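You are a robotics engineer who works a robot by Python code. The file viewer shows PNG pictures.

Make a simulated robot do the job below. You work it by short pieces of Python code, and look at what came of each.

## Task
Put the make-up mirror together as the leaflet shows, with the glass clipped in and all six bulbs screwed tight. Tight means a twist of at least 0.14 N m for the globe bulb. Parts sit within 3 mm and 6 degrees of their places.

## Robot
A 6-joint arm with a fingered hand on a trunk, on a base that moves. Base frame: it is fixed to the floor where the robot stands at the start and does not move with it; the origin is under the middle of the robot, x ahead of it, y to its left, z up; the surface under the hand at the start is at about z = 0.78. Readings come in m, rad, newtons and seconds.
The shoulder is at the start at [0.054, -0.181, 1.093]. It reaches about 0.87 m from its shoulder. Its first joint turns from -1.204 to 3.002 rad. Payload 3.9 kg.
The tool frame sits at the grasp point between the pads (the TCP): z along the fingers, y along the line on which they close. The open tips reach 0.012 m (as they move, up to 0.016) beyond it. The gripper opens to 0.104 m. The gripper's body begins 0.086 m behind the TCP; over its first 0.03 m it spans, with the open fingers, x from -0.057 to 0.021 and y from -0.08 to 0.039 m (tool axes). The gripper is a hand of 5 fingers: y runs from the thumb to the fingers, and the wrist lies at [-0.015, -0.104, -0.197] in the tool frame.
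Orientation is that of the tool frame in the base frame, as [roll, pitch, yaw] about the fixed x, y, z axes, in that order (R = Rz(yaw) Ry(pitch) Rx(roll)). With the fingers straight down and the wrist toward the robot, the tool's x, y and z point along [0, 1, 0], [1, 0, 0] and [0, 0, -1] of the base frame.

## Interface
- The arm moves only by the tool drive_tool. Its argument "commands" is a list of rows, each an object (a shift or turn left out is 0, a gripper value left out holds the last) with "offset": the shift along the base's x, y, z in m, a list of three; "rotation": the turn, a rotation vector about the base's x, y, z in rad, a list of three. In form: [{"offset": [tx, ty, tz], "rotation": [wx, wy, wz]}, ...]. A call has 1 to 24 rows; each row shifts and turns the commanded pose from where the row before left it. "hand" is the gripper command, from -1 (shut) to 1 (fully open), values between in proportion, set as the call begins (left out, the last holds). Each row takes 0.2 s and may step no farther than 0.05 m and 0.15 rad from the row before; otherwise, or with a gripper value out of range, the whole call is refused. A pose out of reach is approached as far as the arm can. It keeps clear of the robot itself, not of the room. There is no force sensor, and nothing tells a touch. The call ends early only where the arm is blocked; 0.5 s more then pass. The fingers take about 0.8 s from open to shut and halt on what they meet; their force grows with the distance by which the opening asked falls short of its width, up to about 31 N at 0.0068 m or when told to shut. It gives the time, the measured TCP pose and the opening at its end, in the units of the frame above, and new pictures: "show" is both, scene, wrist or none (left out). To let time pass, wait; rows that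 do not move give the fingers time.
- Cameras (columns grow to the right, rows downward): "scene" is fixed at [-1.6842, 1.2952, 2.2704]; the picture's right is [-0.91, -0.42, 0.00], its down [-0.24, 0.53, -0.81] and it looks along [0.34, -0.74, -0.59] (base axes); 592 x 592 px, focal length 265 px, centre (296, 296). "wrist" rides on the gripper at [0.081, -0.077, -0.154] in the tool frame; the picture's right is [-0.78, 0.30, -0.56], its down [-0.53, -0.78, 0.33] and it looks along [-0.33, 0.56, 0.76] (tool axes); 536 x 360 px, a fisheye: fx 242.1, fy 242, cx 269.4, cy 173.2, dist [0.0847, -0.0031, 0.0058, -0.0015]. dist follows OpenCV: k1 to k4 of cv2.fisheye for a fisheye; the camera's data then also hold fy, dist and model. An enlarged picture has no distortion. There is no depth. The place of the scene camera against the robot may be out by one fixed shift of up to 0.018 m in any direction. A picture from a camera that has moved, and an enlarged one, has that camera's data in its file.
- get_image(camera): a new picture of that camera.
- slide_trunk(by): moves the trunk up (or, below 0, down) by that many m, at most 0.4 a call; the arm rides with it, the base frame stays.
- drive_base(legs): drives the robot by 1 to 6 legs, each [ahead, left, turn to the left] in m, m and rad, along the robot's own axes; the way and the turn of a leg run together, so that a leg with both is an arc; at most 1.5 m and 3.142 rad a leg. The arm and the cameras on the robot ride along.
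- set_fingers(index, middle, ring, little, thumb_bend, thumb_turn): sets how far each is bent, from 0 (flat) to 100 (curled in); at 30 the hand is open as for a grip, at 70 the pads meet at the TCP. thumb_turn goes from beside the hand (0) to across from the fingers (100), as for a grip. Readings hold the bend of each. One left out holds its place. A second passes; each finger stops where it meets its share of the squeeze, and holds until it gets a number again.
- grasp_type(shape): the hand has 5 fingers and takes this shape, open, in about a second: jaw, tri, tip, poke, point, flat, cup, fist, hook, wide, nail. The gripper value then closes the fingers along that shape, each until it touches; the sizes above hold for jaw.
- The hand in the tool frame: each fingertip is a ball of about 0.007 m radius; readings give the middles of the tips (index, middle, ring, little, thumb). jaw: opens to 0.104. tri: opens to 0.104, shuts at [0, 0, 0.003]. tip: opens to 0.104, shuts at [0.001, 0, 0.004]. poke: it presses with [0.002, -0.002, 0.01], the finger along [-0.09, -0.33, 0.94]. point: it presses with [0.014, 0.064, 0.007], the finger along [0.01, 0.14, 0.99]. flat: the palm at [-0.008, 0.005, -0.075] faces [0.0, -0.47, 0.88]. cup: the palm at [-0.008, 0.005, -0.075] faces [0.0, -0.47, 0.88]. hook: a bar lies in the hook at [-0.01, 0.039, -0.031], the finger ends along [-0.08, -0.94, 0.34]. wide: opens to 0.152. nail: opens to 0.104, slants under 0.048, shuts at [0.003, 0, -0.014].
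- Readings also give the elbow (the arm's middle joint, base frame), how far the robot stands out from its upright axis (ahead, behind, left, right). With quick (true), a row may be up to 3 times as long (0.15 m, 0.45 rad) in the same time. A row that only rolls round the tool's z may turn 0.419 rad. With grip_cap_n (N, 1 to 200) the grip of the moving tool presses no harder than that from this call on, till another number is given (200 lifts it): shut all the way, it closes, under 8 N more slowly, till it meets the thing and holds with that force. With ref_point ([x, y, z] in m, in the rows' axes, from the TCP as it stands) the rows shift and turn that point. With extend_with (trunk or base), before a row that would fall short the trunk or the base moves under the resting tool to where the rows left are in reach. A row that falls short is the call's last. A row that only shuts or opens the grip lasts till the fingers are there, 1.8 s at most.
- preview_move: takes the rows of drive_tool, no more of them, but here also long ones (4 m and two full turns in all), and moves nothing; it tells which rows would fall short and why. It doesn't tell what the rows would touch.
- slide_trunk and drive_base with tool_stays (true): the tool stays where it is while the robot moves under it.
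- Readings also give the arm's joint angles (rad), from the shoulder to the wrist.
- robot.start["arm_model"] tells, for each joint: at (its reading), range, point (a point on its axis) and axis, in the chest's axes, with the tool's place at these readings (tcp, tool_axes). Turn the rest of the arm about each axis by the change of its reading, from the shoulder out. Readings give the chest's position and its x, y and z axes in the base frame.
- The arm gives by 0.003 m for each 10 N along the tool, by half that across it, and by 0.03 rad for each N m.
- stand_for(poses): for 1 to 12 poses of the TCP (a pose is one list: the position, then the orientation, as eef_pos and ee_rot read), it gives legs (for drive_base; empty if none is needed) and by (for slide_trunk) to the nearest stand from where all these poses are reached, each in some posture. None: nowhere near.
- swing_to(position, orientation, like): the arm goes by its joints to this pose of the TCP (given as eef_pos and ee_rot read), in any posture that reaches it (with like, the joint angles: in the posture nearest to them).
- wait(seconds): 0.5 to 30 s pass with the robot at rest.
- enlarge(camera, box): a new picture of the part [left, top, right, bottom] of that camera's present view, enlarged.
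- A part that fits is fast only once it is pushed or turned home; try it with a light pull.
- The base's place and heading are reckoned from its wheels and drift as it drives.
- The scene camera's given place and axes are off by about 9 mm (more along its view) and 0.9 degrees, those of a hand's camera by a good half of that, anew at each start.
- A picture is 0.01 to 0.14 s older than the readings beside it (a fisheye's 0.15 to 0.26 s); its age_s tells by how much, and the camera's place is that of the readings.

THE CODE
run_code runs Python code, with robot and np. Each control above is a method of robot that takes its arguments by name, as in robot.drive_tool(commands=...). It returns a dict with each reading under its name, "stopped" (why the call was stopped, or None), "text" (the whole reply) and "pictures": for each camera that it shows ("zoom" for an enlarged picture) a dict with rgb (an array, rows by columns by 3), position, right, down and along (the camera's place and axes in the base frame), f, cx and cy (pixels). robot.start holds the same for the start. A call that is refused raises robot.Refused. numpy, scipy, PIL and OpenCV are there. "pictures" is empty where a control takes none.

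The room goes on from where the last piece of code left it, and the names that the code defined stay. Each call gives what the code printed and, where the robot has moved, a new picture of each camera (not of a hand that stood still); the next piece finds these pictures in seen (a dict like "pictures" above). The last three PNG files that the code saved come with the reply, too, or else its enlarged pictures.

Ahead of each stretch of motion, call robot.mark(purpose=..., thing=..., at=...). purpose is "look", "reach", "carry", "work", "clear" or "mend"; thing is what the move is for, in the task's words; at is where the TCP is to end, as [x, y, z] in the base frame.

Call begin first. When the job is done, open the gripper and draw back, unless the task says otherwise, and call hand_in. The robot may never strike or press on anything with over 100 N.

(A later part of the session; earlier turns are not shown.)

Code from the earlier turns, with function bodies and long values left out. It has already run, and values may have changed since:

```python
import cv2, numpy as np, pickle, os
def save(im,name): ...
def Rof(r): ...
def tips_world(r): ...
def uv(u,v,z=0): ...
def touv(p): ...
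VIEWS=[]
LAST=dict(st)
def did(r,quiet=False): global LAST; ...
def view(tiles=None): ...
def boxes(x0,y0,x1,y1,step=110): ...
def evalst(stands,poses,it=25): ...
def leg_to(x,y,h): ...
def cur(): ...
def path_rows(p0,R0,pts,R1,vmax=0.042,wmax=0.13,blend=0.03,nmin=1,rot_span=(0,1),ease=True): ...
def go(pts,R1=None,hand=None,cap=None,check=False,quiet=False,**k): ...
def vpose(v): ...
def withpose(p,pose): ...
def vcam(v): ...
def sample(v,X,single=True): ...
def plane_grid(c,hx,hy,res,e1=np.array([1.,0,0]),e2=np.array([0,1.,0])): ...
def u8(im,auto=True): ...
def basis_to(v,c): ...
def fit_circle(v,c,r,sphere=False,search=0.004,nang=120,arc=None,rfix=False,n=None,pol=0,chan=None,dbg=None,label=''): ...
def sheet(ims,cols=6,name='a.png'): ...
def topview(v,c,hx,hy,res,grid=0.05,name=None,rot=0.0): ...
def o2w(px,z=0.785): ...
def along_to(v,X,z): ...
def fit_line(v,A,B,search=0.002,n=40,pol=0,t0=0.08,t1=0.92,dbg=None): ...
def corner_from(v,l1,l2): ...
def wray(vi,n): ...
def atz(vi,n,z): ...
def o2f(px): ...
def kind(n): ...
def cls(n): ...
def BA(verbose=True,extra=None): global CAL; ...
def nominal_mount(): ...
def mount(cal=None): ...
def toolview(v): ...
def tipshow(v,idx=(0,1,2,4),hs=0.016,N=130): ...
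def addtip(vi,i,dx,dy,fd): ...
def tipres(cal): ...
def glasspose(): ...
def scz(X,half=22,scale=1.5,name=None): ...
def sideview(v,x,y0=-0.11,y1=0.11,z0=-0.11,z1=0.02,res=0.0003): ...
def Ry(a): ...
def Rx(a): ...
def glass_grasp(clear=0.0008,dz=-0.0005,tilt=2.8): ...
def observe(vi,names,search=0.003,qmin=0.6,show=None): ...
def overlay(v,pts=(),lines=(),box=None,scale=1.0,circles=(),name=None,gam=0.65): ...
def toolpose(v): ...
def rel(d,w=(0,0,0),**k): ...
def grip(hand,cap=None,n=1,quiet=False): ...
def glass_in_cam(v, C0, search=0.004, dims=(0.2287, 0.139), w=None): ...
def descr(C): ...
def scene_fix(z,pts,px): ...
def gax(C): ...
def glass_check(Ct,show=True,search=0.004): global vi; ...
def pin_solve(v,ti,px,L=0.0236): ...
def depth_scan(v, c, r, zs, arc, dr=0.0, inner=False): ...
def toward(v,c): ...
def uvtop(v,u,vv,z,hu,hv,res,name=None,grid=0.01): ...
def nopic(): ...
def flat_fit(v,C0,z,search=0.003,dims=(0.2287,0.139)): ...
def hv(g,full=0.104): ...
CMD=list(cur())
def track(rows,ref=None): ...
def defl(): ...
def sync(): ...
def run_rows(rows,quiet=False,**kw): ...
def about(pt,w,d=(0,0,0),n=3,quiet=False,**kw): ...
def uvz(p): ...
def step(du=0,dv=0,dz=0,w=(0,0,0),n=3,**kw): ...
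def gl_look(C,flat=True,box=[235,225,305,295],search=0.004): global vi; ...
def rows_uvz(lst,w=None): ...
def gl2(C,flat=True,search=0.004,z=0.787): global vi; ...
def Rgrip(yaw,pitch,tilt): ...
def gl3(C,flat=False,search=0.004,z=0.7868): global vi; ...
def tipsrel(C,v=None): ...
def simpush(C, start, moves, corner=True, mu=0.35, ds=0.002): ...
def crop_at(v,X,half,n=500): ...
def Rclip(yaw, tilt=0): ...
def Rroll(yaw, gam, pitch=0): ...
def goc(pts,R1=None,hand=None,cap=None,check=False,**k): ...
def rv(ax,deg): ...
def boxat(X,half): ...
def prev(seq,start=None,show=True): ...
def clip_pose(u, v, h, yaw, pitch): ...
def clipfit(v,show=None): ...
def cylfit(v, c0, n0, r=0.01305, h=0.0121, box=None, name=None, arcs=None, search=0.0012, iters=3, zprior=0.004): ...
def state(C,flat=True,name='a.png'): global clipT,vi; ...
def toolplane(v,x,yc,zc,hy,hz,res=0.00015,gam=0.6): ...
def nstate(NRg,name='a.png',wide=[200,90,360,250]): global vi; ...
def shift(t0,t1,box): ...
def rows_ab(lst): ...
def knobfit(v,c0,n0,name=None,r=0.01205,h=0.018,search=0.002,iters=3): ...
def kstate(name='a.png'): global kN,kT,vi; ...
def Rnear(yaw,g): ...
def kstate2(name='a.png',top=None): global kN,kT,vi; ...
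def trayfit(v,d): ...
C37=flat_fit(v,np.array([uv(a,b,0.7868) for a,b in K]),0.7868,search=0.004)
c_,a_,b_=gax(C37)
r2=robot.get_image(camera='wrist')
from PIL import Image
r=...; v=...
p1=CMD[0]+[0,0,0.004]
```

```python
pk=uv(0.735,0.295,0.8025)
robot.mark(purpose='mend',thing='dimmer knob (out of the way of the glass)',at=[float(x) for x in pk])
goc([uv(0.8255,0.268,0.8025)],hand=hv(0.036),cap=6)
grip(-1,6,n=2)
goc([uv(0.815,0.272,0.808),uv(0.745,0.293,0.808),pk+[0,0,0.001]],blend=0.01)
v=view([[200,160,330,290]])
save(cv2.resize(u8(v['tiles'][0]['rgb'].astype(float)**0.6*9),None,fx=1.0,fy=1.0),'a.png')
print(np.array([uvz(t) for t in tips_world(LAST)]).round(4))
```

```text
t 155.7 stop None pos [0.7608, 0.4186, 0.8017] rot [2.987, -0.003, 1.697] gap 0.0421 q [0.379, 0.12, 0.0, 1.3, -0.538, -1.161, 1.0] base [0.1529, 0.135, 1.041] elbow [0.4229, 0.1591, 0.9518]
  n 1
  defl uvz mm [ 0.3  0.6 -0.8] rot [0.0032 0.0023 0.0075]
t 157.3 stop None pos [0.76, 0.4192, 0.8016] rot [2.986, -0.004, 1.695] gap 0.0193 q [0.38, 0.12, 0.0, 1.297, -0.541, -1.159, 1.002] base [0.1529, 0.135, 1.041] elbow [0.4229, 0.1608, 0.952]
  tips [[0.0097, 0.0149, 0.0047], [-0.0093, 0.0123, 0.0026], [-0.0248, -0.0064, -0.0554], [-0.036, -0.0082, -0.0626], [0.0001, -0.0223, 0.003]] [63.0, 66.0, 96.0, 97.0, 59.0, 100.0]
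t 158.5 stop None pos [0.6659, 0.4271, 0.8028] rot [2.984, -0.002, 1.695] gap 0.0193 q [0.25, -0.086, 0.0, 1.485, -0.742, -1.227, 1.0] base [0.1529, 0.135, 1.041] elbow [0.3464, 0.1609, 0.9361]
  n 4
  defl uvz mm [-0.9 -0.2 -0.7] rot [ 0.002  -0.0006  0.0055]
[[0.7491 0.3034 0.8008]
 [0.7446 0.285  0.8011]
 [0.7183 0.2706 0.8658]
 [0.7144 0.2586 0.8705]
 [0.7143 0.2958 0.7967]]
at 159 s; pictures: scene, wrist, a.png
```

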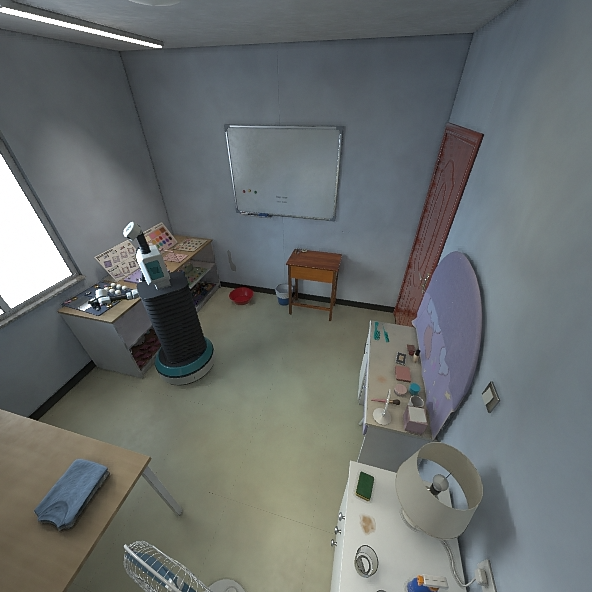

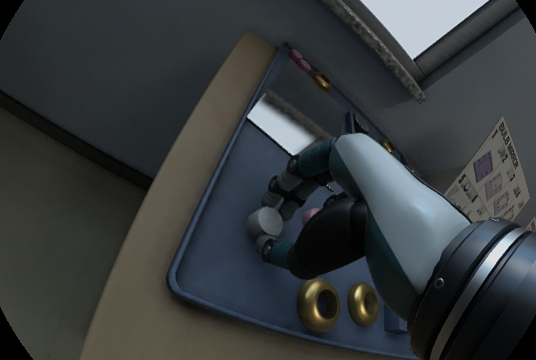

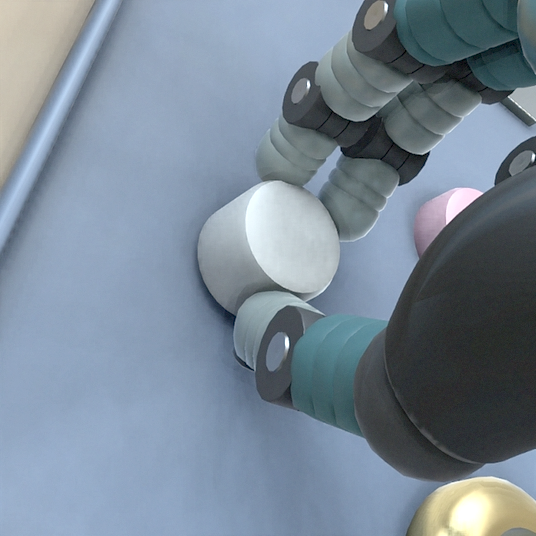

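```python
goc([CMD[0]+[0,0,-0.0015]])
grip(hv(0.042),200,n=2,quiet=True)
Rn=Rnear(-9.7,15)
edge=C37[2]+b_*0.064; 
def tcp_for_thumb(X,R,t=np.array([0.001,-0.0281,-0.0154])): return np.array(X)-R@t
Xt=edge-a_*0.018; Xt[2]=0.7827+0.030
pt=tcp_for_thumb(Xt,Rn); print(uvz(pt))
robot.mark(purpose='reach',thing='glass',at=[float(x) for x in pt])
goc([CMD[0]+[0,0,0.028],pt+[0,0,0.022]],Rn,blend=0.015,rot_span=(0.2,1))
did(robot.grasp_type(shape='nail'))
goc([pt],hand=hv(0.04),nmin=4)
v=view(boxes(150,10,400,290,125))
print(LAST['fingertips'],LAST['bend'],np.array([uvz(t) for t in tips_world(LAST)]).round(4))
C38=flat_fit(v,C37,0.7868); print(np.array([uvz(c) for c in C38]).round(4))
save(u8(uvtop(v,0.92,0.24,0.7868,0.23,0.15,0.0005,grid=0.02).astype(float)*1.3),'b.png')
```

```text
t 159.0 stop None pos [0.6655, 0.4279, 0.8013] rot [2.986, -0.004, 1.695] gap 0.0198 q [0.25, -0.084, 0.0, 1.484, -0.74, -1.225, 1.002] base [0.1529, 0.135, 1.041] elbow [0.3439, 0.1592, 0.9341]
  n 1
  defl uvz mm [-1.1  0.6 -0.7] rot [0.0041 0.0012 0.0055]
[0.8498 0.2636 0.8051]
t 162.1 stop None pos [0.7857, 0.4189, 0.8249] rot [2.881, 0.0, 1.591] gap 0.0428 q [0.428, 0.122, 0.0, 1.239, -0.684, -1.164, 1.127] base [0.1529, 0.135, 1.041] elbow [0.4321, 0.1726, 0.9586]
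  n 5
  defl uvz mm [ 0.5  0.6 -2.2] rot [0.0002 0.0012 0.001 ]
t 163.0 stop None pos [0.7847, 0.4181, 0.8253] rot [2.88, 0.0, 1.591] gap 0.0945 q [0.426, 0.12, 0.0, 1.236, -0.688, -1.162, 1.131] base [0.1529, 0.135, 1.041] elbow [0.4265, 0.1701, 0.958]
t 164.9 stop None pos [0.7839, 0.4192, 0.8034] rot [2.88, 0.0, 1.591] gap 0.0404 q [0.421, 0.119, 0.0, 1.171, -0.71, -1.108, 1.182] base [0.1529, 0.135, 1.041] elbow [0.4277, 0.1717, 0.9577]
  n 4
  defl uvz mm [-1.3  1.3 -1.7] rot [0.     0.0002 0.001 ]
[[0.0003, 0.0269, -0.0133], [-0.0086, -0.0042, -0.0468], [-0.0246, -0.0075, -0.0566], [-0.0366, -0.0086, -0.0615], [0.0018, -0.0283, -0.0152]] [65.0, 93.0, 95.0, 96.0, 43.0, 100.0] [[0.8708 0.2614 0.8232]
 [0.8312 0.2591 0.8475]
 [0.8229 0.2443 0.8561]
 [0.8186 0.2329 0.8606]
 [0.818  0.2719 0.8108]]
edges q [0.14, 0.36, 0.54, 1.0] res [ 1.9 -2.4 -0.3  0.3 -1.6  1.2]
[[1.0765 0.2997 0.7852]
 [1.0526 0.1628 0.7852]
 [0.8273 0.2022 0.7852]
 [0.8513 0.3391 0.7852]]
at 165 s; pictures: scene, wrist, b.png
```

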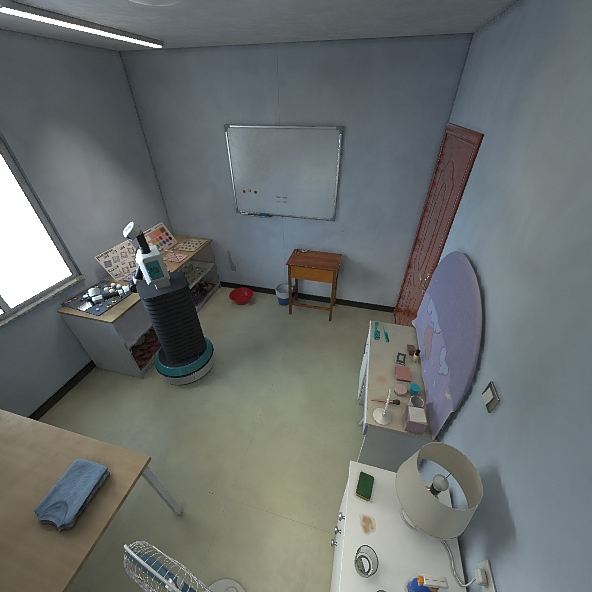

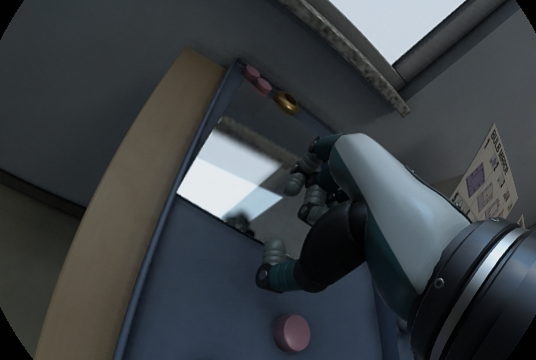

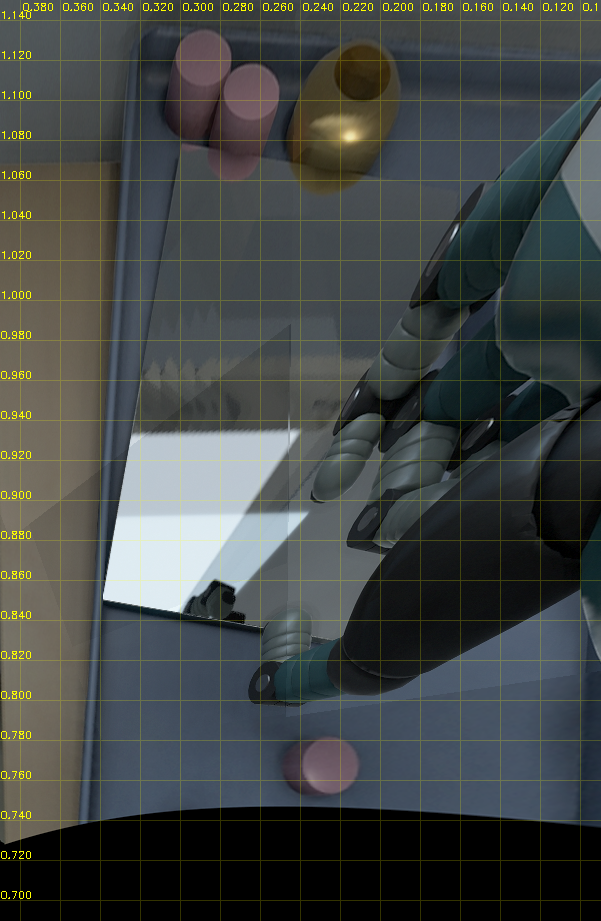

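```python
def rimfit(v,name=None,u0=0.92,v0=0.24):
    if name: save(u8(uvtop(v,u0,v0,0.7868,0.23,0.15,0.0005,grid=0.02).astype(float)*1.3),name)
def gstate(name='b.png',C=None,z=0.7868):
    global CG
    v=view([[150,130,275,255],[200,40,325,165],[235,205,310,280],[225,45,305,125]])
    T=tips_world(LAST); print('thumb',uvz(T[4]).round(4),'tool',LAST['fingertips'][4],'bend',LAST['bend'],'gap',LAST['finger_gap'])
    rimfit(v,name)
    save(cv2.resize(u8(v['tiles'][2]['rgb'].astype(float)**0.6*9),None,fx=1.2,fy=1.2),'a.png')
    return v
robot.mark(purpose='work',thing='glass (nail under its near edge)',at=[float(x) for x in CMD[0]+a_*0.022-[0,0,0.02]])
run_rows(rows_ab([(1,0,-7),(2,0,-8),(2,0,-4),(2,0,-1),(4,0,0),(4,0,0),(4,0,0),(3,0,0)])); defl()
v=gstate()
C39=flat_fit(v,C38+a_*0.009,0.7868,search=0.007); print(np.array([uvz(c) for c in C39]).round(4))
```

```text
t 167.0 stop None pos [0.8016, 0.4197, 0.7857] rot [2.885, -0.001, 1.591] gap 0.0417 q [0.468, 0.147, 0.0, 1.028, -0.707, -1.025, 1.236] base [0.1527, 0.135, 1.041] elbow [0.442, 0.1754, 0.9629]
  defl uvz mm [-5.5  2.1  0.6] rot [0.0019 0.005  0.001 ]
thumb [0.8344 0.2692 0.7929] tool [0.0017, -0.0295, -0.0152] bend [64.0, 93.0, 95.0, 96.0, 41.0, 100.0] gap 0.0417
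edges q [0.38, 0.32, 0.48, 0.52] res [-1.1 -2.4  3.5  0.2 -0.5 -1.1 -0.1  2.6]
[[1.0798 0.2994 0.7883]
 [1.055  0.1626 0.7883]
 [0.83   0.2034 0.7883]
 [0.8548 0.3402 0.7883]]
at 167 s; pictures: scene, wrist, b.png, a.png
```

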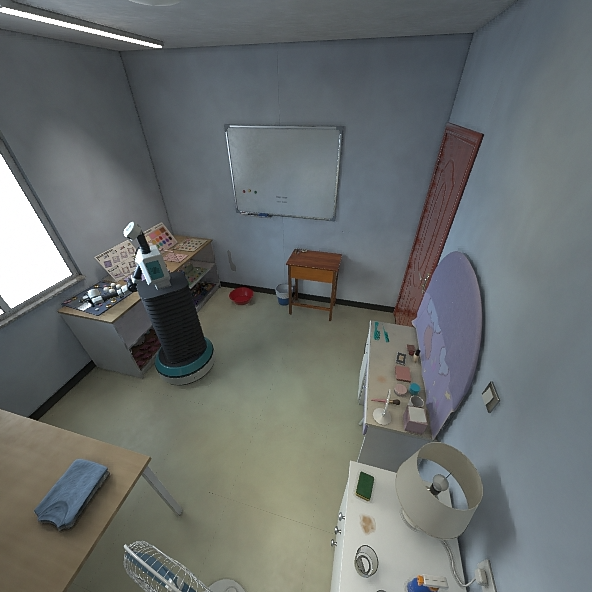

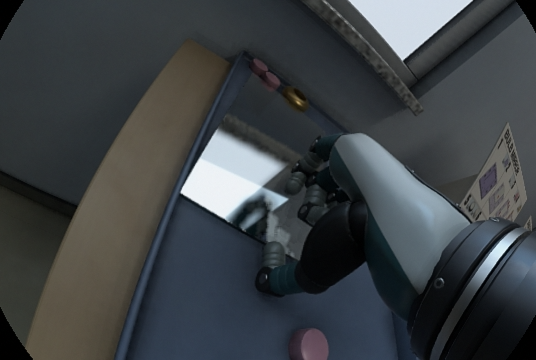

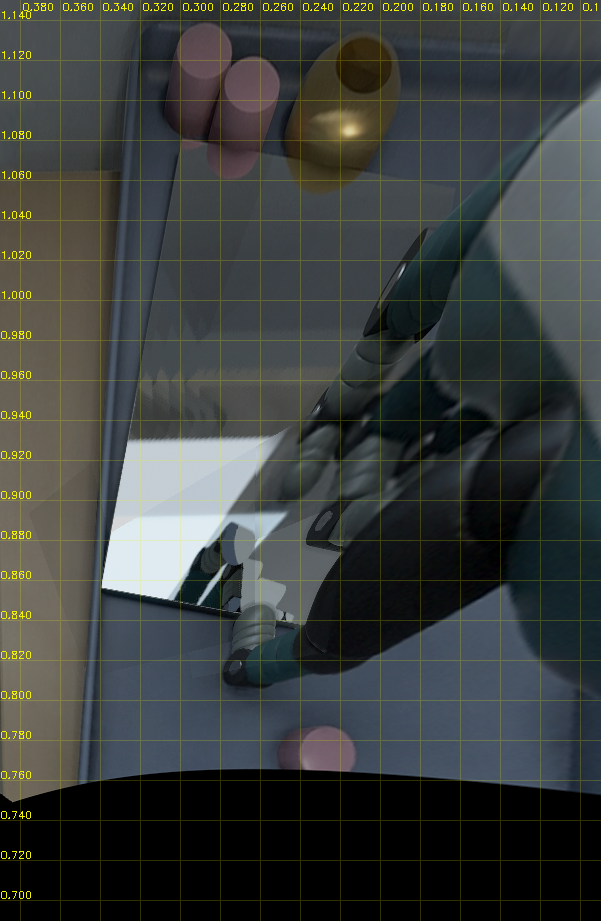

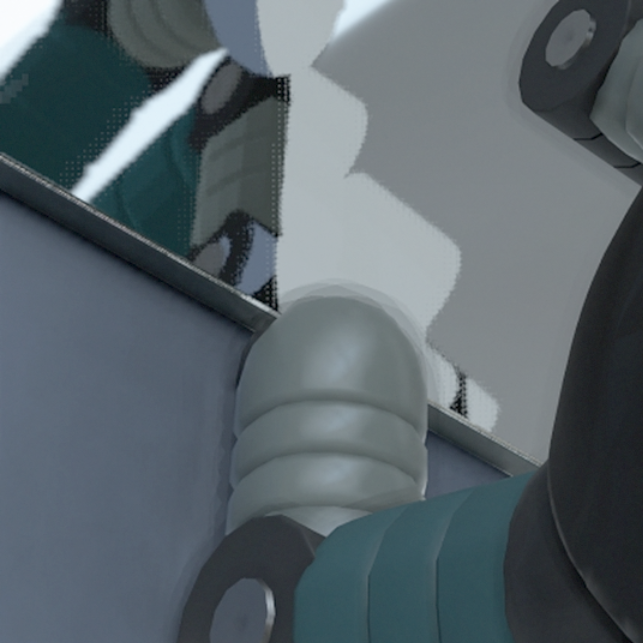

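```python
did(robot.wait(seconds=0.5)); defl()
v=gstate()
C39=flat_fit(v,C39,0.7868,search=0.003); print(np.array([uvz(c) for c in C39]).round(4))
T=tips_world(LAST); print('thumb to edge mm',((T[4]-C39[2])@a_*1000).round(1),'y',((T[4]-C39[2])@b_*1000).round(1))
z=scz(uv(0.96,0.27,0.79),half=20,scale=1.5,name='c.png')
```

```text
t 167.5 stop None pos [0.8016, 0.4192, 0.7857] rot [2.887, -0.001, 1.593] gap 0.0415 q [0.466, 0.147, 0.0, 1.03, -0.705, -1.025, 1.234] base [0.1528, 0.1349, 1.041] elbow [0.442, 0.1754, 0.9629]
  defl uvz mm [-5.6  1.7  0.6] rot [0.0022 0.0069 0.003 ]
thumb [0.8343 0.2686 0.793 ] tool [0.0017, -0.0295, -0.0152] bend [64.0, 93.0, 95.0, 96.0, 41.0, 100.0] gap 0.0415
edges q [0.34, 0.34, 0.56, 1.0] res [ 2.8  2.3 -2.2 -3.   1.5  0.8 -2.2 -1.2]
[[1.0824 0.2998 0.7855]
 [1.0578 0.163  0.7855]
 [0.8327 0.2034 0.7855]
 [0.8573 0.3403 0.7855]]
thumb to edge mm -9.4 y 64.5
at 167 s; pictures: scene, wrist, b.png, a.png, c.png
```

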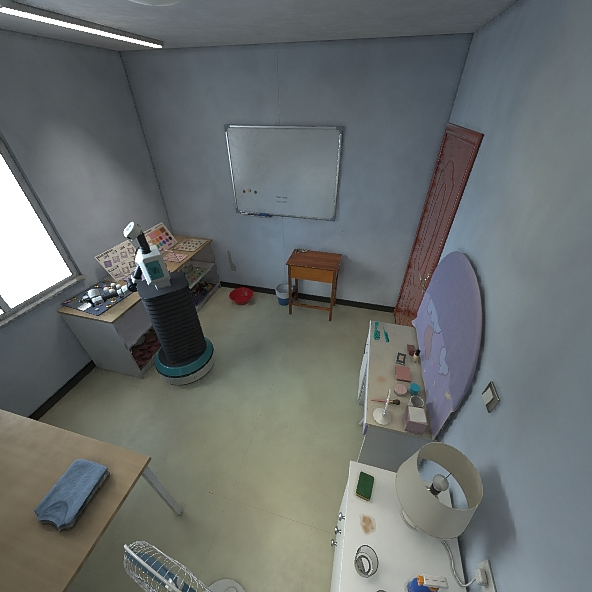

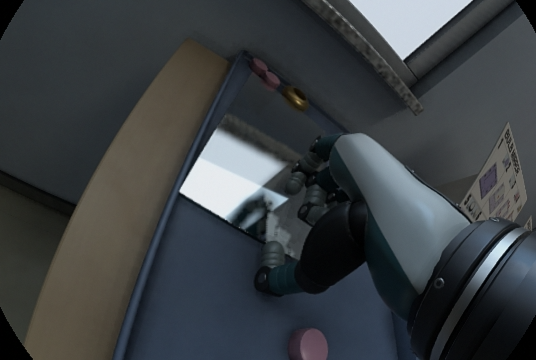

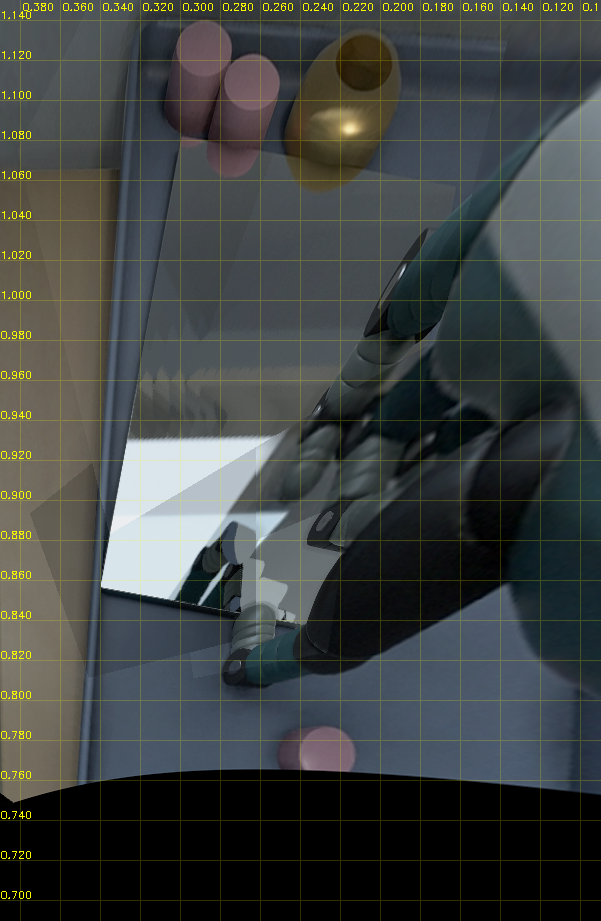

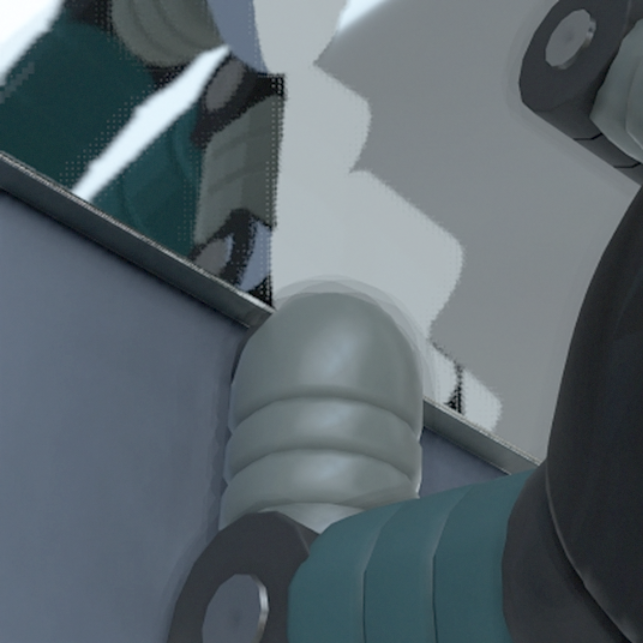

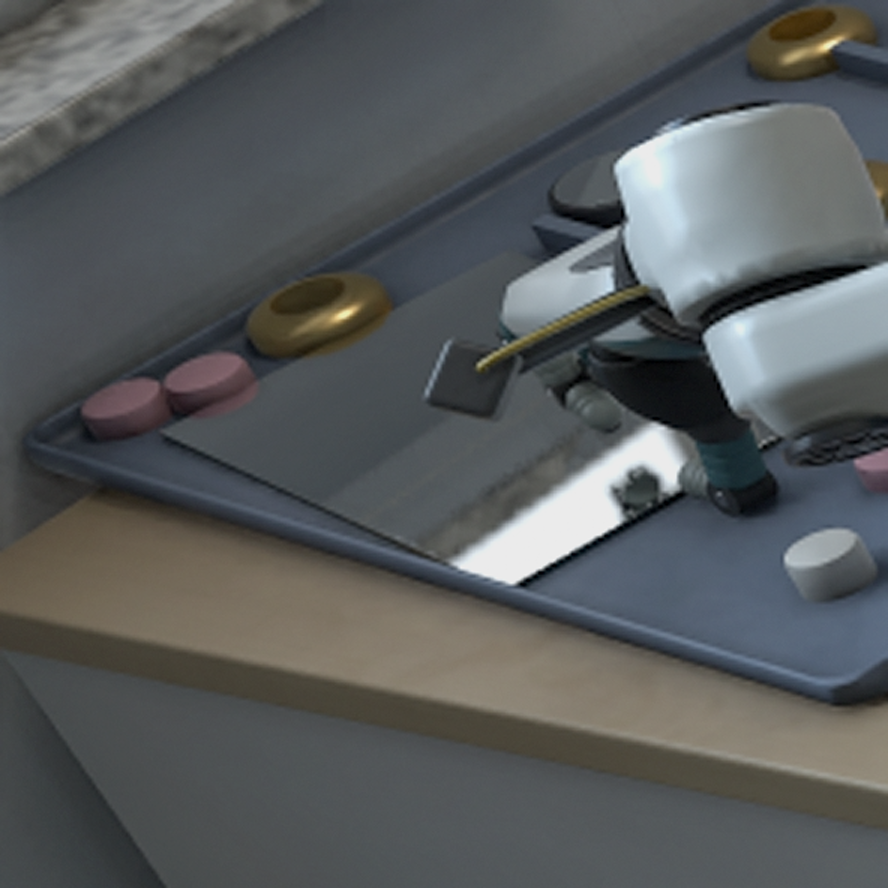

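```python
v0=VIEWS[-1]
run_rows(rows_ab([(1.5,0,-0.5),(1.5,0,0),(0,0,0)])); defl()
v=gstate()
C40=flat_fit(v,C39,0.7868,search=0.003); print(np.array([uvz(c) for c in C40]).round(4))
T=tips_world(LAST); print('thumb to edge mm',((T[4]-C40[2])@a_*1000).round(1),'y',((T[4]-C40[2])@b_*1000).round(1))
z=scz(uv(0.96,0.27,0.79),half=20,scale=1.5,name='c.png')
```

```text
t 168.5 stop None pos [0.8024, 0.4186, 0.7851] rot [2.889, -0.001, 1.593] gap 0.0418 q [0.469, 0.148, 0.0, 1.023, -0.7, -1.023, 1.232] base [0.1528, 0.1349, 1.041] elbow [0.4435, 0.1783, 0.9662]
  defl uvz mm [-7.8  1.4  0.5] rot [0.0025 0.0089 0.003 ]
thumb [0.8337 0.2683 0.7922] tool [0.0019, -0.0309, -0.0153] bend [64.0, 93.0, 95.0, 96.0, 41.0, 100.0] gap 0.0418
edges q [0.32, 0.28, 0.54, 1.0] res [ 3.6  2.9 -2.  -4.3  1.5  1.5 -2.9 -1.3]
[[1.0817 0.2983 0.7861]
 [1.057  0.1616 0.7861]
 [0.8319 0.2023 0.7861]
 [0.8567 0.3391 0.7861]]
thumb to edge mm -9.4 y 65.3
at 168 s; pictures: scene, wrist, b.png, a.png, c.png
```

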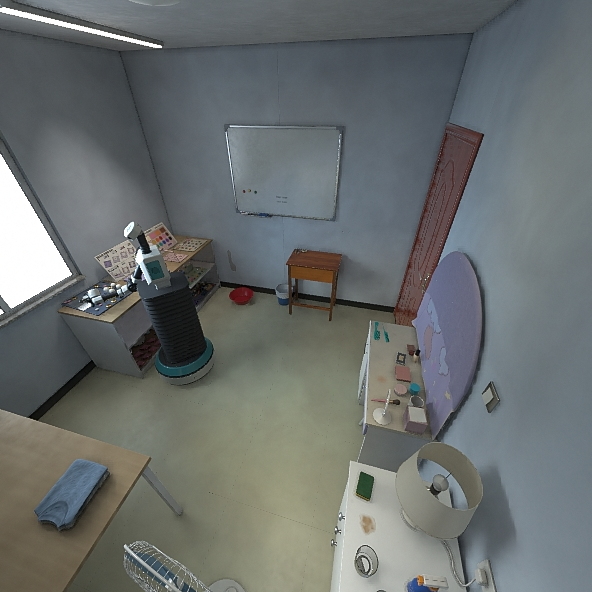

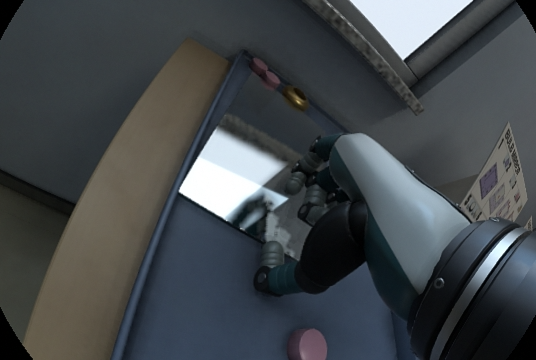

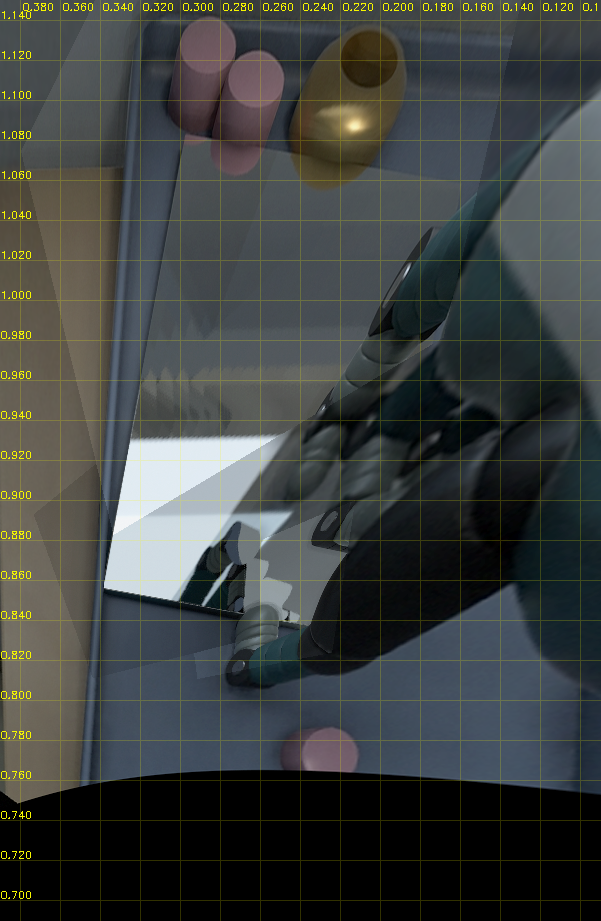

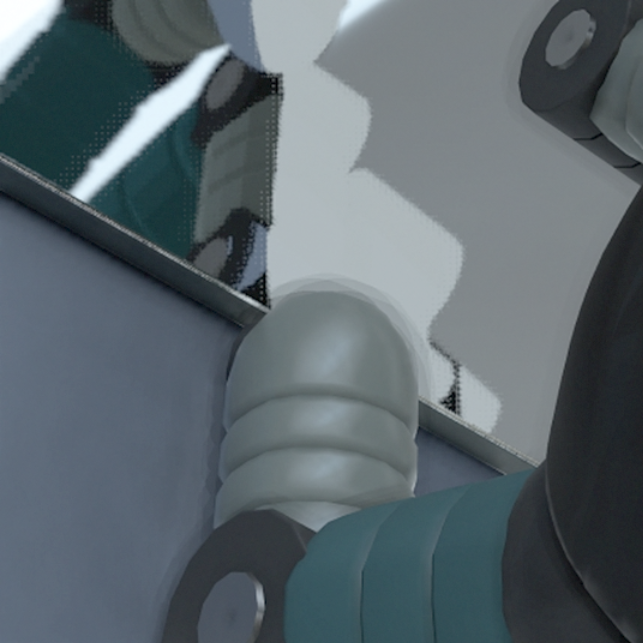

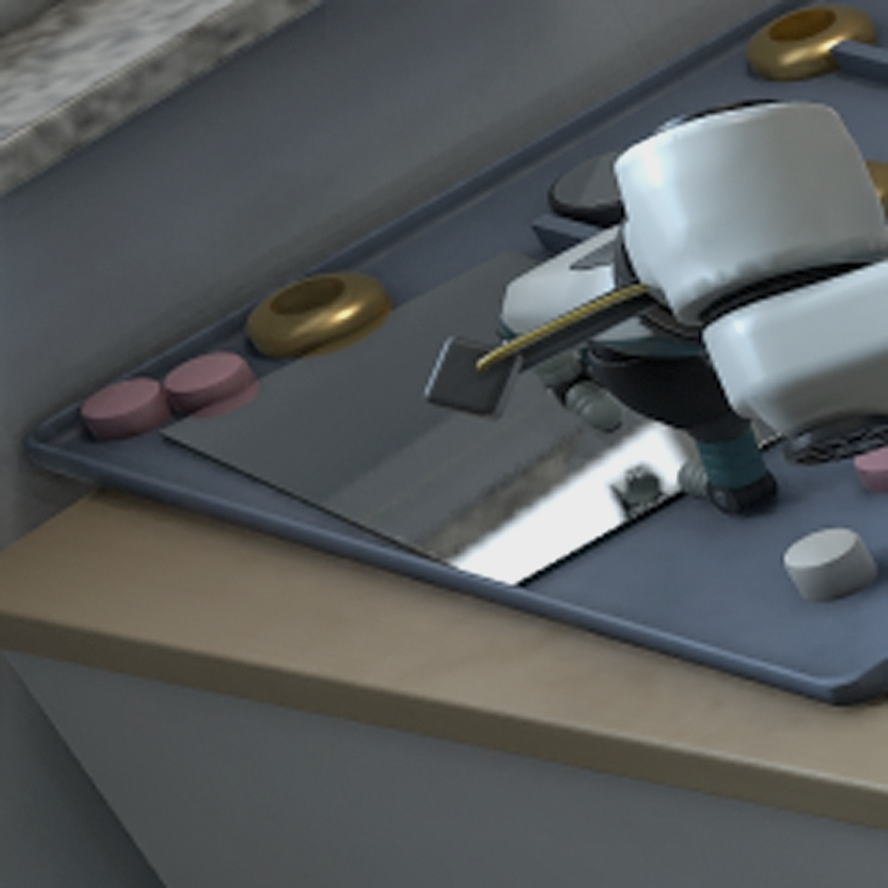

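```python
robot.mark(purpose='work',thing='glass (near corner up onto the tray rim)',at=[float(x) for x in CMD[0]+b_*0.02+[0,0,0.018]])
run_rows(rows_ab([(0.3,0,3),(0.5,0,5),(0.5,0,6),(0.5,2,4),(0.6,6,1),(0.7,7,0),(0.6,5,0)])); defl()
v=gstate()
z=scz(uv(0.92,0.27,0.79),half=20,scale=1.5,name='c.png')
```

```text
t 170.3 stop None pos [0.8131, 0.439, 0.8029] rot [2.88, -0.001, 1.592] gap 0.041 q [0.539, 0.134, 0.0, 0.977, -0.721, -1.038, 1.22] base [0.1529, 0.135, 1.041] elbow [0.4521, 0.1936, 0.9781]
  defl uvz mm [-0.5  0.4 -0.7] rot [0.001 0.    0.002]
thumb [0.8514 0.2848 0.8103] tool [0.0009, -0.0272, -0.0149] bend [64.0, 93.0, 95.0, 96.0, 43.0, 100.0] gap 0.041
at 170 s; pictures: scene, wrist, b.png, a.png, c.png
```

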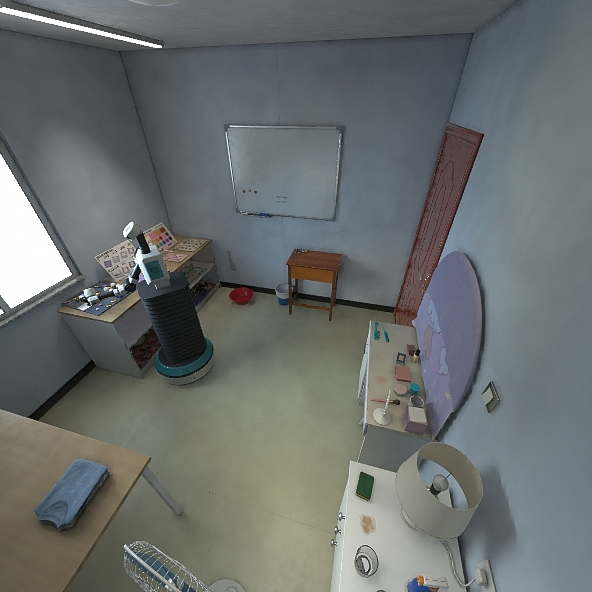

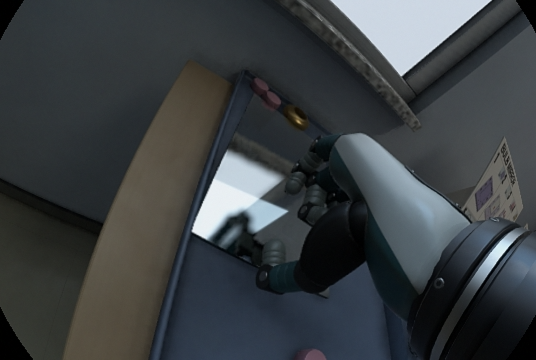

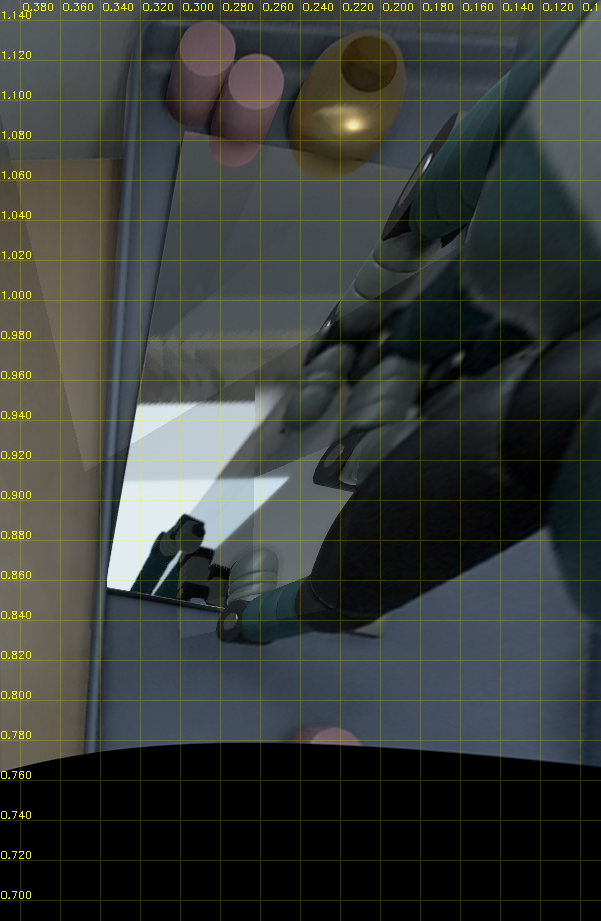

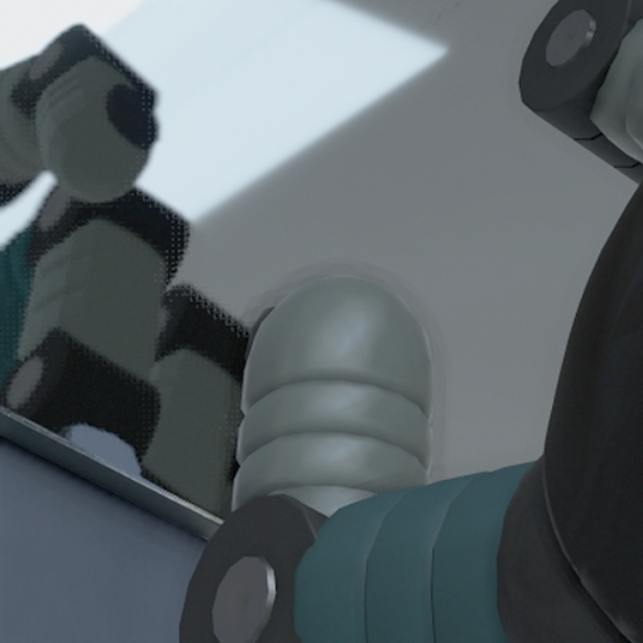

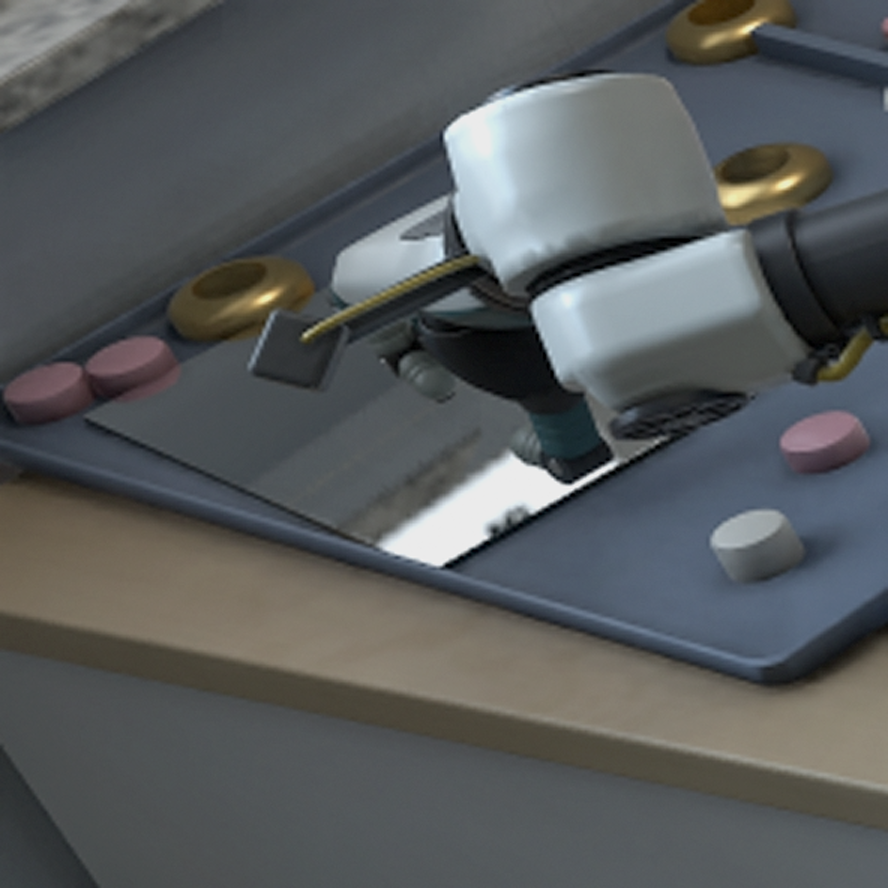

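```python
for i,v in enumerate(VIEWS):
    r=v['r']
    if i<8: continue
    R=Rof(r); T=tips_world(r) if 'fingertips' in r else None
    zt=np.r_[touv(R[:,2]),R[2,2]].round(2); yt=np.r_[touv(R[:,1]),R[2,1]].round(2)
    print(i,r['time'],r.get('shape'),r['finger_gap'],uvz(np.array(r['eef_pos'])).round(3),'y',yt,'z',zt,'tipz',((T[:,2]-0.7827)*1000).round(1)[[0,1,4]], [int(b) for b in r['bend']])
```

```text
6, 23, 21, 20, 0, 100]
23 46.9 nail 0.0398 [0.815 0.179 0.82 ] y [0.01 0.98 0.22] z [ 0.01  0.22 -0.98] tipz [57.6 82.8 46.5] [65, 93, 95, 96, 43, 100]
24 48.6 nail 0.0398 [0.816 0.184 0.787] y [0.02 0.96 0.28] z [ 0.01  0.28 -0.96] tipz [25.7 48.3 11. ] [65, 93, 95, 96, 43, 100]
25 49.8 nail 0.0408 [0.819 0.194 0.785] y [0.01 0.96 0.28] z [ 0.01  0.27 -0.96] tipz [23.4 46.3  8.3] [65, 93, 95, 96, 42, 100]
26 52.2 nail 0.0382 [0.818 0.202 0.793] y [0.02 0.96 0.29] z [ 0.    0.29 -0.96] tipz [31.5 53.9 16.9] [65, 93, 95, 96, 44, 100]
27 53.9 nail 0.0407 [0.82  0.201 0.786] y [0.02 0.96 0.28] z [ 0.01  0.28 -0.96] tipz [24.6 47.5 10.6] [65, 93, 95, 96, 42, 100]
28 55.7 nail 0.0396 [0.819 0.212 0.795] y [0.02 0.96 0.29] z [ 0.01  0.29 -0.96] tipz [34.  56.4 18.4] [65, 93, 95, 96, 44, 100]
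29 59.0 nail 0.04 [0.819 0.208 0.781] y [0.02 0.99 0.15] z [ 0.01  0.15 -0.99] tipz [16.8 44.5  9.2] [65, 93, 95, 96, 42, 100]
30 60.8 nail 0.0401 [0.819 0.215 0.789] y [0.02 0.99 0.16] z [ 0.    0.16 -0.99] tipz [24.4 51.8 16.7] [65, 93, 95, 96, 43, 100]
31 65.1 wide 0.152 [0.809 0.231 0.78 ] y [-0.01  1.    0.01] z [ 0.01  0.01 -1.  ] tipz [13.4 11.7 11.2] [14, 15, 13, 0, 0, 100]
32 67.7 wide 0.1519 [0.81  0.209 0.781] y [-0.02  1.   -0.  ] z [ 0. -0. -1.] tipz [13.7 11.2 13.1] [14, 15, 13, 0, 0, 100]
33 69.9 wide 0.152 [0.679 0.28  0.784] y [-0.09  0.99  0.08] z [-0.01  0.08 -1.  ] tipz [23.1 20.5 10. ] [14, 16, 13, 0, 0, 100]
34 72.1 wide 0.152 [0.71  0.259 0.785] y [-0.09  0.99  0.07] z [-0.01  0.07 -1.  ] tipz [24.  21.3 11. ] [14, 16, 13, 0, 0, 100]
35 73.6 wide 0.152 [0.724 0.24  0.783] y [-0.09  0.99  0.07] z [-0.01  0.07 -1.  ] tipz [22.  19.3 10.8] [14, 16, 13, 0, 0, 100]
36 75.5 wide 0.1466 [0.837 0.24  0.807] y [-0.21  0.98  0.02] z [ 0.47  0.12 -0.87] tipz [33.3 41.2 33.8] [16, 18, 15, 1, 0, 100]
37 79.8 wide 0.1278 [0.837 0.241 0.786] y [-0.21  0.98  0.02] z [ 0.47  0.11 -0.87] tipz [ 7.3 10.9  7.9] [22, 24, 27, 26, 0, 100]
38 80.9 wide 0.1403 [0.837 0.242 0.782] y [-0.21  0.98  0.01] z [ 0.54  0.12 -0.83] tipz [ 7.9 12.4  8.2] [17, 21, 24, 19, 0, 100]
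39 83.5 wide 0.1362 [0.839 0.244 0.784] y [-0.21  0.98 -0.03] z [ 0.55  0.09 -0.83] tipz [ 7.5 12.1 10.8] [17, 21, 19, 11, 0, 100]
40 83.5 wide 0.1362 [0.839 0.244 0.784] y [-0.21  0.98 -0.03] z [ 0.55  0.09 -0.83] tipz [ 7.5 12.1 10.8] [17, 21, 19, 11, 0, 100]
41 84.6 wide 0.1356 [0.844 0.25  0.8  ] y [-0.21  0.97 -0.12] z [ 0.54  0.01 -0.84] tipz [ 9.  21.3 33.2] [22, 21, 19, 11, 0, 100]
42 85.6 wide 0.1355 [0.845 0.246 0.799] y [-0.21  0.97 -0.13] z [ 0.55  0.01 -0.84] tipz [ 7.8 19.3 32.1] [24, 21, 19, 11, 0, 100]
43 87.6 wide 0.1359 [0.939 0.242 0.8  ] y [-0.19  0.97 -0.15] z [ 0.62 -0.   -0.79] tipz [ 7.8 19.1 34.8] [21, 21, 19, 10, 0, 100]
44 87.6 wide 0.1359 [0.939 0.242 0.8  ] y [-0.19  0.97 -0.15] z [ 0.62 -0.   -0.79] tipz [ 7.8 19.1 34.8] [21, 21, 19, 10, 0, 100]
45 88.2 wide 0.1365 [0.938 0.235 0.8  ] y [-0.19  0.97 -0.15] z [ 0.62 -0.   -0.79] tipz [ 7.7 19.  34.7] [22, 21, 19, 10, 0, 100]
46 96.8 tri 0.0963 [0.744 0.229 0.886] y [0.64 0.77 0.  ] z [-0.  0. -1.] tipz [101.   98.9 101.4] [32, 30, 92, 93, 33, 98]
47 103.5 tri 0.0443 [0.659 0.255 0.833] y [ 0.92  0.4  -0.01] z [-0.01 -0.   -1.  ] tipz [45.4 46.1 46.5] [54, 53, 95, 96, 52, 100]
48 104.8 tri 0.0449 [0.656 0.259 0.796] y [0.79 0.61 0.  ] z [ 0.  0. -1.] tipz [ 9.4  9.2 10.9] [52, 52, 95, 96, 54, 100]
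49 106.3 tri 0.0276 [0.656 0.259 0.797] y [0.79 0.61 0.  ] z [ 0.  0. -1.] tipz [11.2 10.5 11.2] [59, 61, 95, 96, 58, 100]
50 106.8 tri 0.0179 [0.657 0.261 0.796] y [0.79 0.61 0.  ] z [ 0.  0. -1.] tipz [8.5 9.8 9.5] [63, 64, 95, 96, 61, 100]
51 109.6 tri 0.0159 [0.743 0.136 0.801] y [ 1.    0.04 -0.01] z [ 0.   -0.18 -0.98] tipz [11.9 15.8 15.9] [66, 65, 100, 100, 61, 100]
52 110.5 tri 0.016 [0.743 0.136 0.797] y [1.   0.03 0.  ] z [ 0.01 -0.18 -0.98] tipz [ 8.9 11.9 12.1] [67, 65, 100, 100, 61, 100]
53 112.2 tri 0.0161 [0.733 0.175 0.796] y [ 0.91 -0.42  0.  ] z [ 0.  0. -1.] tipz [ 9.3  8.5 10.3] [67, 65, 100, 100, 62, 100]
54 113.5 tri 0.0148 [0.735 0.187 0.795] y [ 0.91 -0.42  0.  ] z [-0. -0. -1.] tipz [10.6  9.8 10.9] [71, 66, 100, 100, 63, 100]
55 114.4 tri 0.0155 [0.735 0.182 0.796] y [ 0.91 -0.42  0.  ] z [ 0.  0. -1.] tipz [10.  10.1 11.1] [69, 65, 100, 100, 62, 100]
56 119.1 tri 0.013 [0.71  0.224 0.796] y [0.09 1.   0.01] z [ 0.    0.01 -1.  ] tipz [ 9.8 10.7 11.1] [70, 67, 100, 100, 63, 100]
57 123.4 poke 0.0 [0.722 0.204 0.835] y [0.09 1.   0.01] z [ 0.    0.01 -1.  ] tipz [48.4 94.4 88.6] [70, 90, 93, 92, 100, 93]
58 125.0 point 0.0 [0.722 0.204 0.835] y [0.09 1.   0.01] z [ 0.    0.01 -1.  ] tipz [ 51.6 105.   78. ] [28, 97, 98, 96, 97, 58]
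59 126.3 fingers 0.055 [0.722 0.204 0.835] y [0.09 1.   0.01] z [ 0.    0.01 -1.  ] tipz [ 49.9 109.6  51.5] [29, 100, 100, 100, 66, 100]
60 128.0 fingers 0.0587 [0.741 0.126 0.817] y [ 0.09  0.94 -0.33] z [ 0.23 -0.34 -0.91] tipz [ 9.6 91.3 36.3] [29, 100, 100, 100, 66, 100]
61 128.0 fingers 0.0587 [0.741 0.126 0.817] y [ 0.09  0.94 -0.33] z [ 0.23 -0.34 -0.91] tipz [ 9.6 91.3 36.3] [29, 100, 100, 100, 66, 100]
62 128.9 fingers 0.0575 [0.741 0.13  0.814] y [ 0.09  0.94 -0.32] z [ 0.23 -0.34 -0.91] tipz [ 7.  88.6 33.6] [30, 100, 100, 100, 66, 100]
63 130.0 fingers 0.0542 [0.741 0.138 0.815] y [ 0.09  0.94 -0.32] z [ 0.23 -0.34 -0.91] tipz [ 7.9 89.2 34.2] [32, 100, 100, 100, 66, 100]
64 131.3 fingers 0.0581 [0.743 0.144 0.822] y [ 0.09  0.94 -0.33] z [ 0.22 -0.34 -0.91] tipz [14.  95.7 40.7] [29, 100, 100, 100, 66, 100]
65 135.2 tri 0.1034 [0.846 0.085 0.884] y [0.13 0.98 0.12] z [ 0.02  0.12 -0.99] tipz [106.4 105.4  92. ] [30, 30, 95, 96, 30, 97]
66 137.3 tri 0.0399 [0.857 0.06  0.823] y [0.14 0.98 0.12] z [ 0.01  0.12 -0.99] tipz [39.3 39.7 34.4] [54, 54, 95, 96, 54, 100]
67 139.9 tri 0.0179 [0.857 0.059 0.8  ] y [0.14 0.98 0.12] z [ 0.01  0.12 -0.99] tipz [14.4 15.8 11.8] [64, 65, 97, 98, 61, 100]
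68 142.2 tri 0.0165 [0.735 0.183 0.802] y [0.1  0.98 0.16] z [ 0.02  0.16 -0.99] tipz [17.6 17.  12.8] [65, 65, 100, 100, 61, 100]
69 142.2 tri 0.0165 [0.735 0.183 0.802] y [0.1  0.98 0.16] z [ 0.02  0.16 -0.99] tipz [17.6 17.  12.8] [65, 65, 100, 100, 61, 100]
70 143.5 tri 0.0145 [0.736 0.19  0.8  ] y [0.1  0.98 0.16] z [ 0.02  0.16 -0.99] tipz [14.5 16.7 12.2] [67, 69, 100, 100, 62, 100]
71 146.0 tri 0.0125 [0.728 0.2   0.818] y [0.1  0.98 0.16] z [ 0.02  0.16 -0.99] tipz [32.6 33.7 29.9] [67, 70, 100, 100, 63, 100]
72 149.3 tri 0.012 [0.722 0.267 0.8  ] y [ 0.99 -0.07  0.16] z [ 0.16 -0.01 -0.99] tipz [14.6 15.6 11.6] [67, 70, 100, 100, 63, 100]
73 151.4 tri 0.0117 [0.773 0.266 0.798] y [ 0.99 -0.06  0.15] z [ 0.15 -0.01 -0.99] tipz [12.  13.5 10.6] [68, 70, 100, 100, 63, 100]
74 153.7 tri 0.0106 [0.828 0.266 0.797] y [ 0.99 -0.06  0.15] z [ 0.15 -0.01 -0.99] tipz [12.4 13.5 10.7] [68, 71, 100, 100, 63, 100]
75 154.6 tri 0.0344 [0.827 0.265 0.8  ] y [ 0.99 -0.06  0.16] z [ 0.16 -0.01 -0.99] tipz [17.4 18.  11.4] [56, 58, 99, 99, 58, 100]
76 155.1 tri 0.0409 [0.827 0.265 0.801] y [ 0.99 -0.06  0.16] z [ 0.16 -0.   -0.99] tipz [18.4 19.2  9.9] [56, 57, 95, 96, 52, 100]
77 155.1 tri 0.0409 [0.827 0.265 0.801] y [ 0.99 -0.06  0.16] z [ 0.16 -0.   -0.99] tipz [18.4 19.2  9.9] [56, 57, 95, 96, 52, 100]
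78 158.5 tri 0.0193 [0.734 0.295 0.803] y [ 0.99 -0.06  0.16] z [ 0.16 -0.01 -0.99] tipz [18.1 18.4 14. ] [64, 67, 100, 100, 59, 100]
79 164.9 nail 0.0404 [0.849 0.265 0.803] y [ 0.95 -0.16  0.26] z [ 0.25 -0.04 -0.97] tipz [40.5 64.8 28.1] [65, 93, 95, 96, 43, 100]
80 167.0 nail 0.0417 [0.866 0.262 0.786] y [ 0.95 -0.16  0.25] z [ 0.25 -0.04 -0.97] tipz [22.7 47.2 10.2] [64, 93, 95, 96, 41, 100]
81 167.5 nail 0.0415 [0.866 0.262 0.786] y [ 0.95 -0.16  0.25] z [ 0.25 -0.04 -0.97] tipz [22.6 47.2 10.3] [64, 93, 95, 96, 41, 100]
82 168.5 nail 0.0418 [0.867 0.261 0.785] y [ 0.95 -0.16  0.25] z [ 0.25 -0.04 -0.97] tipz [22.  46.7  9.5] [64, 93, 95, 96, 41, 100]
83 170.3 nail 0.041 [0.881 0.279 0.803] y [ 0.95 -0.16  0.26] z [ 0.26 -0.04 -0.97] tipz [40.  64.3 27.6] [64, 93, 95, 96, 43, 100]
at 170 s; pictures: none, as the robot has not moved
```

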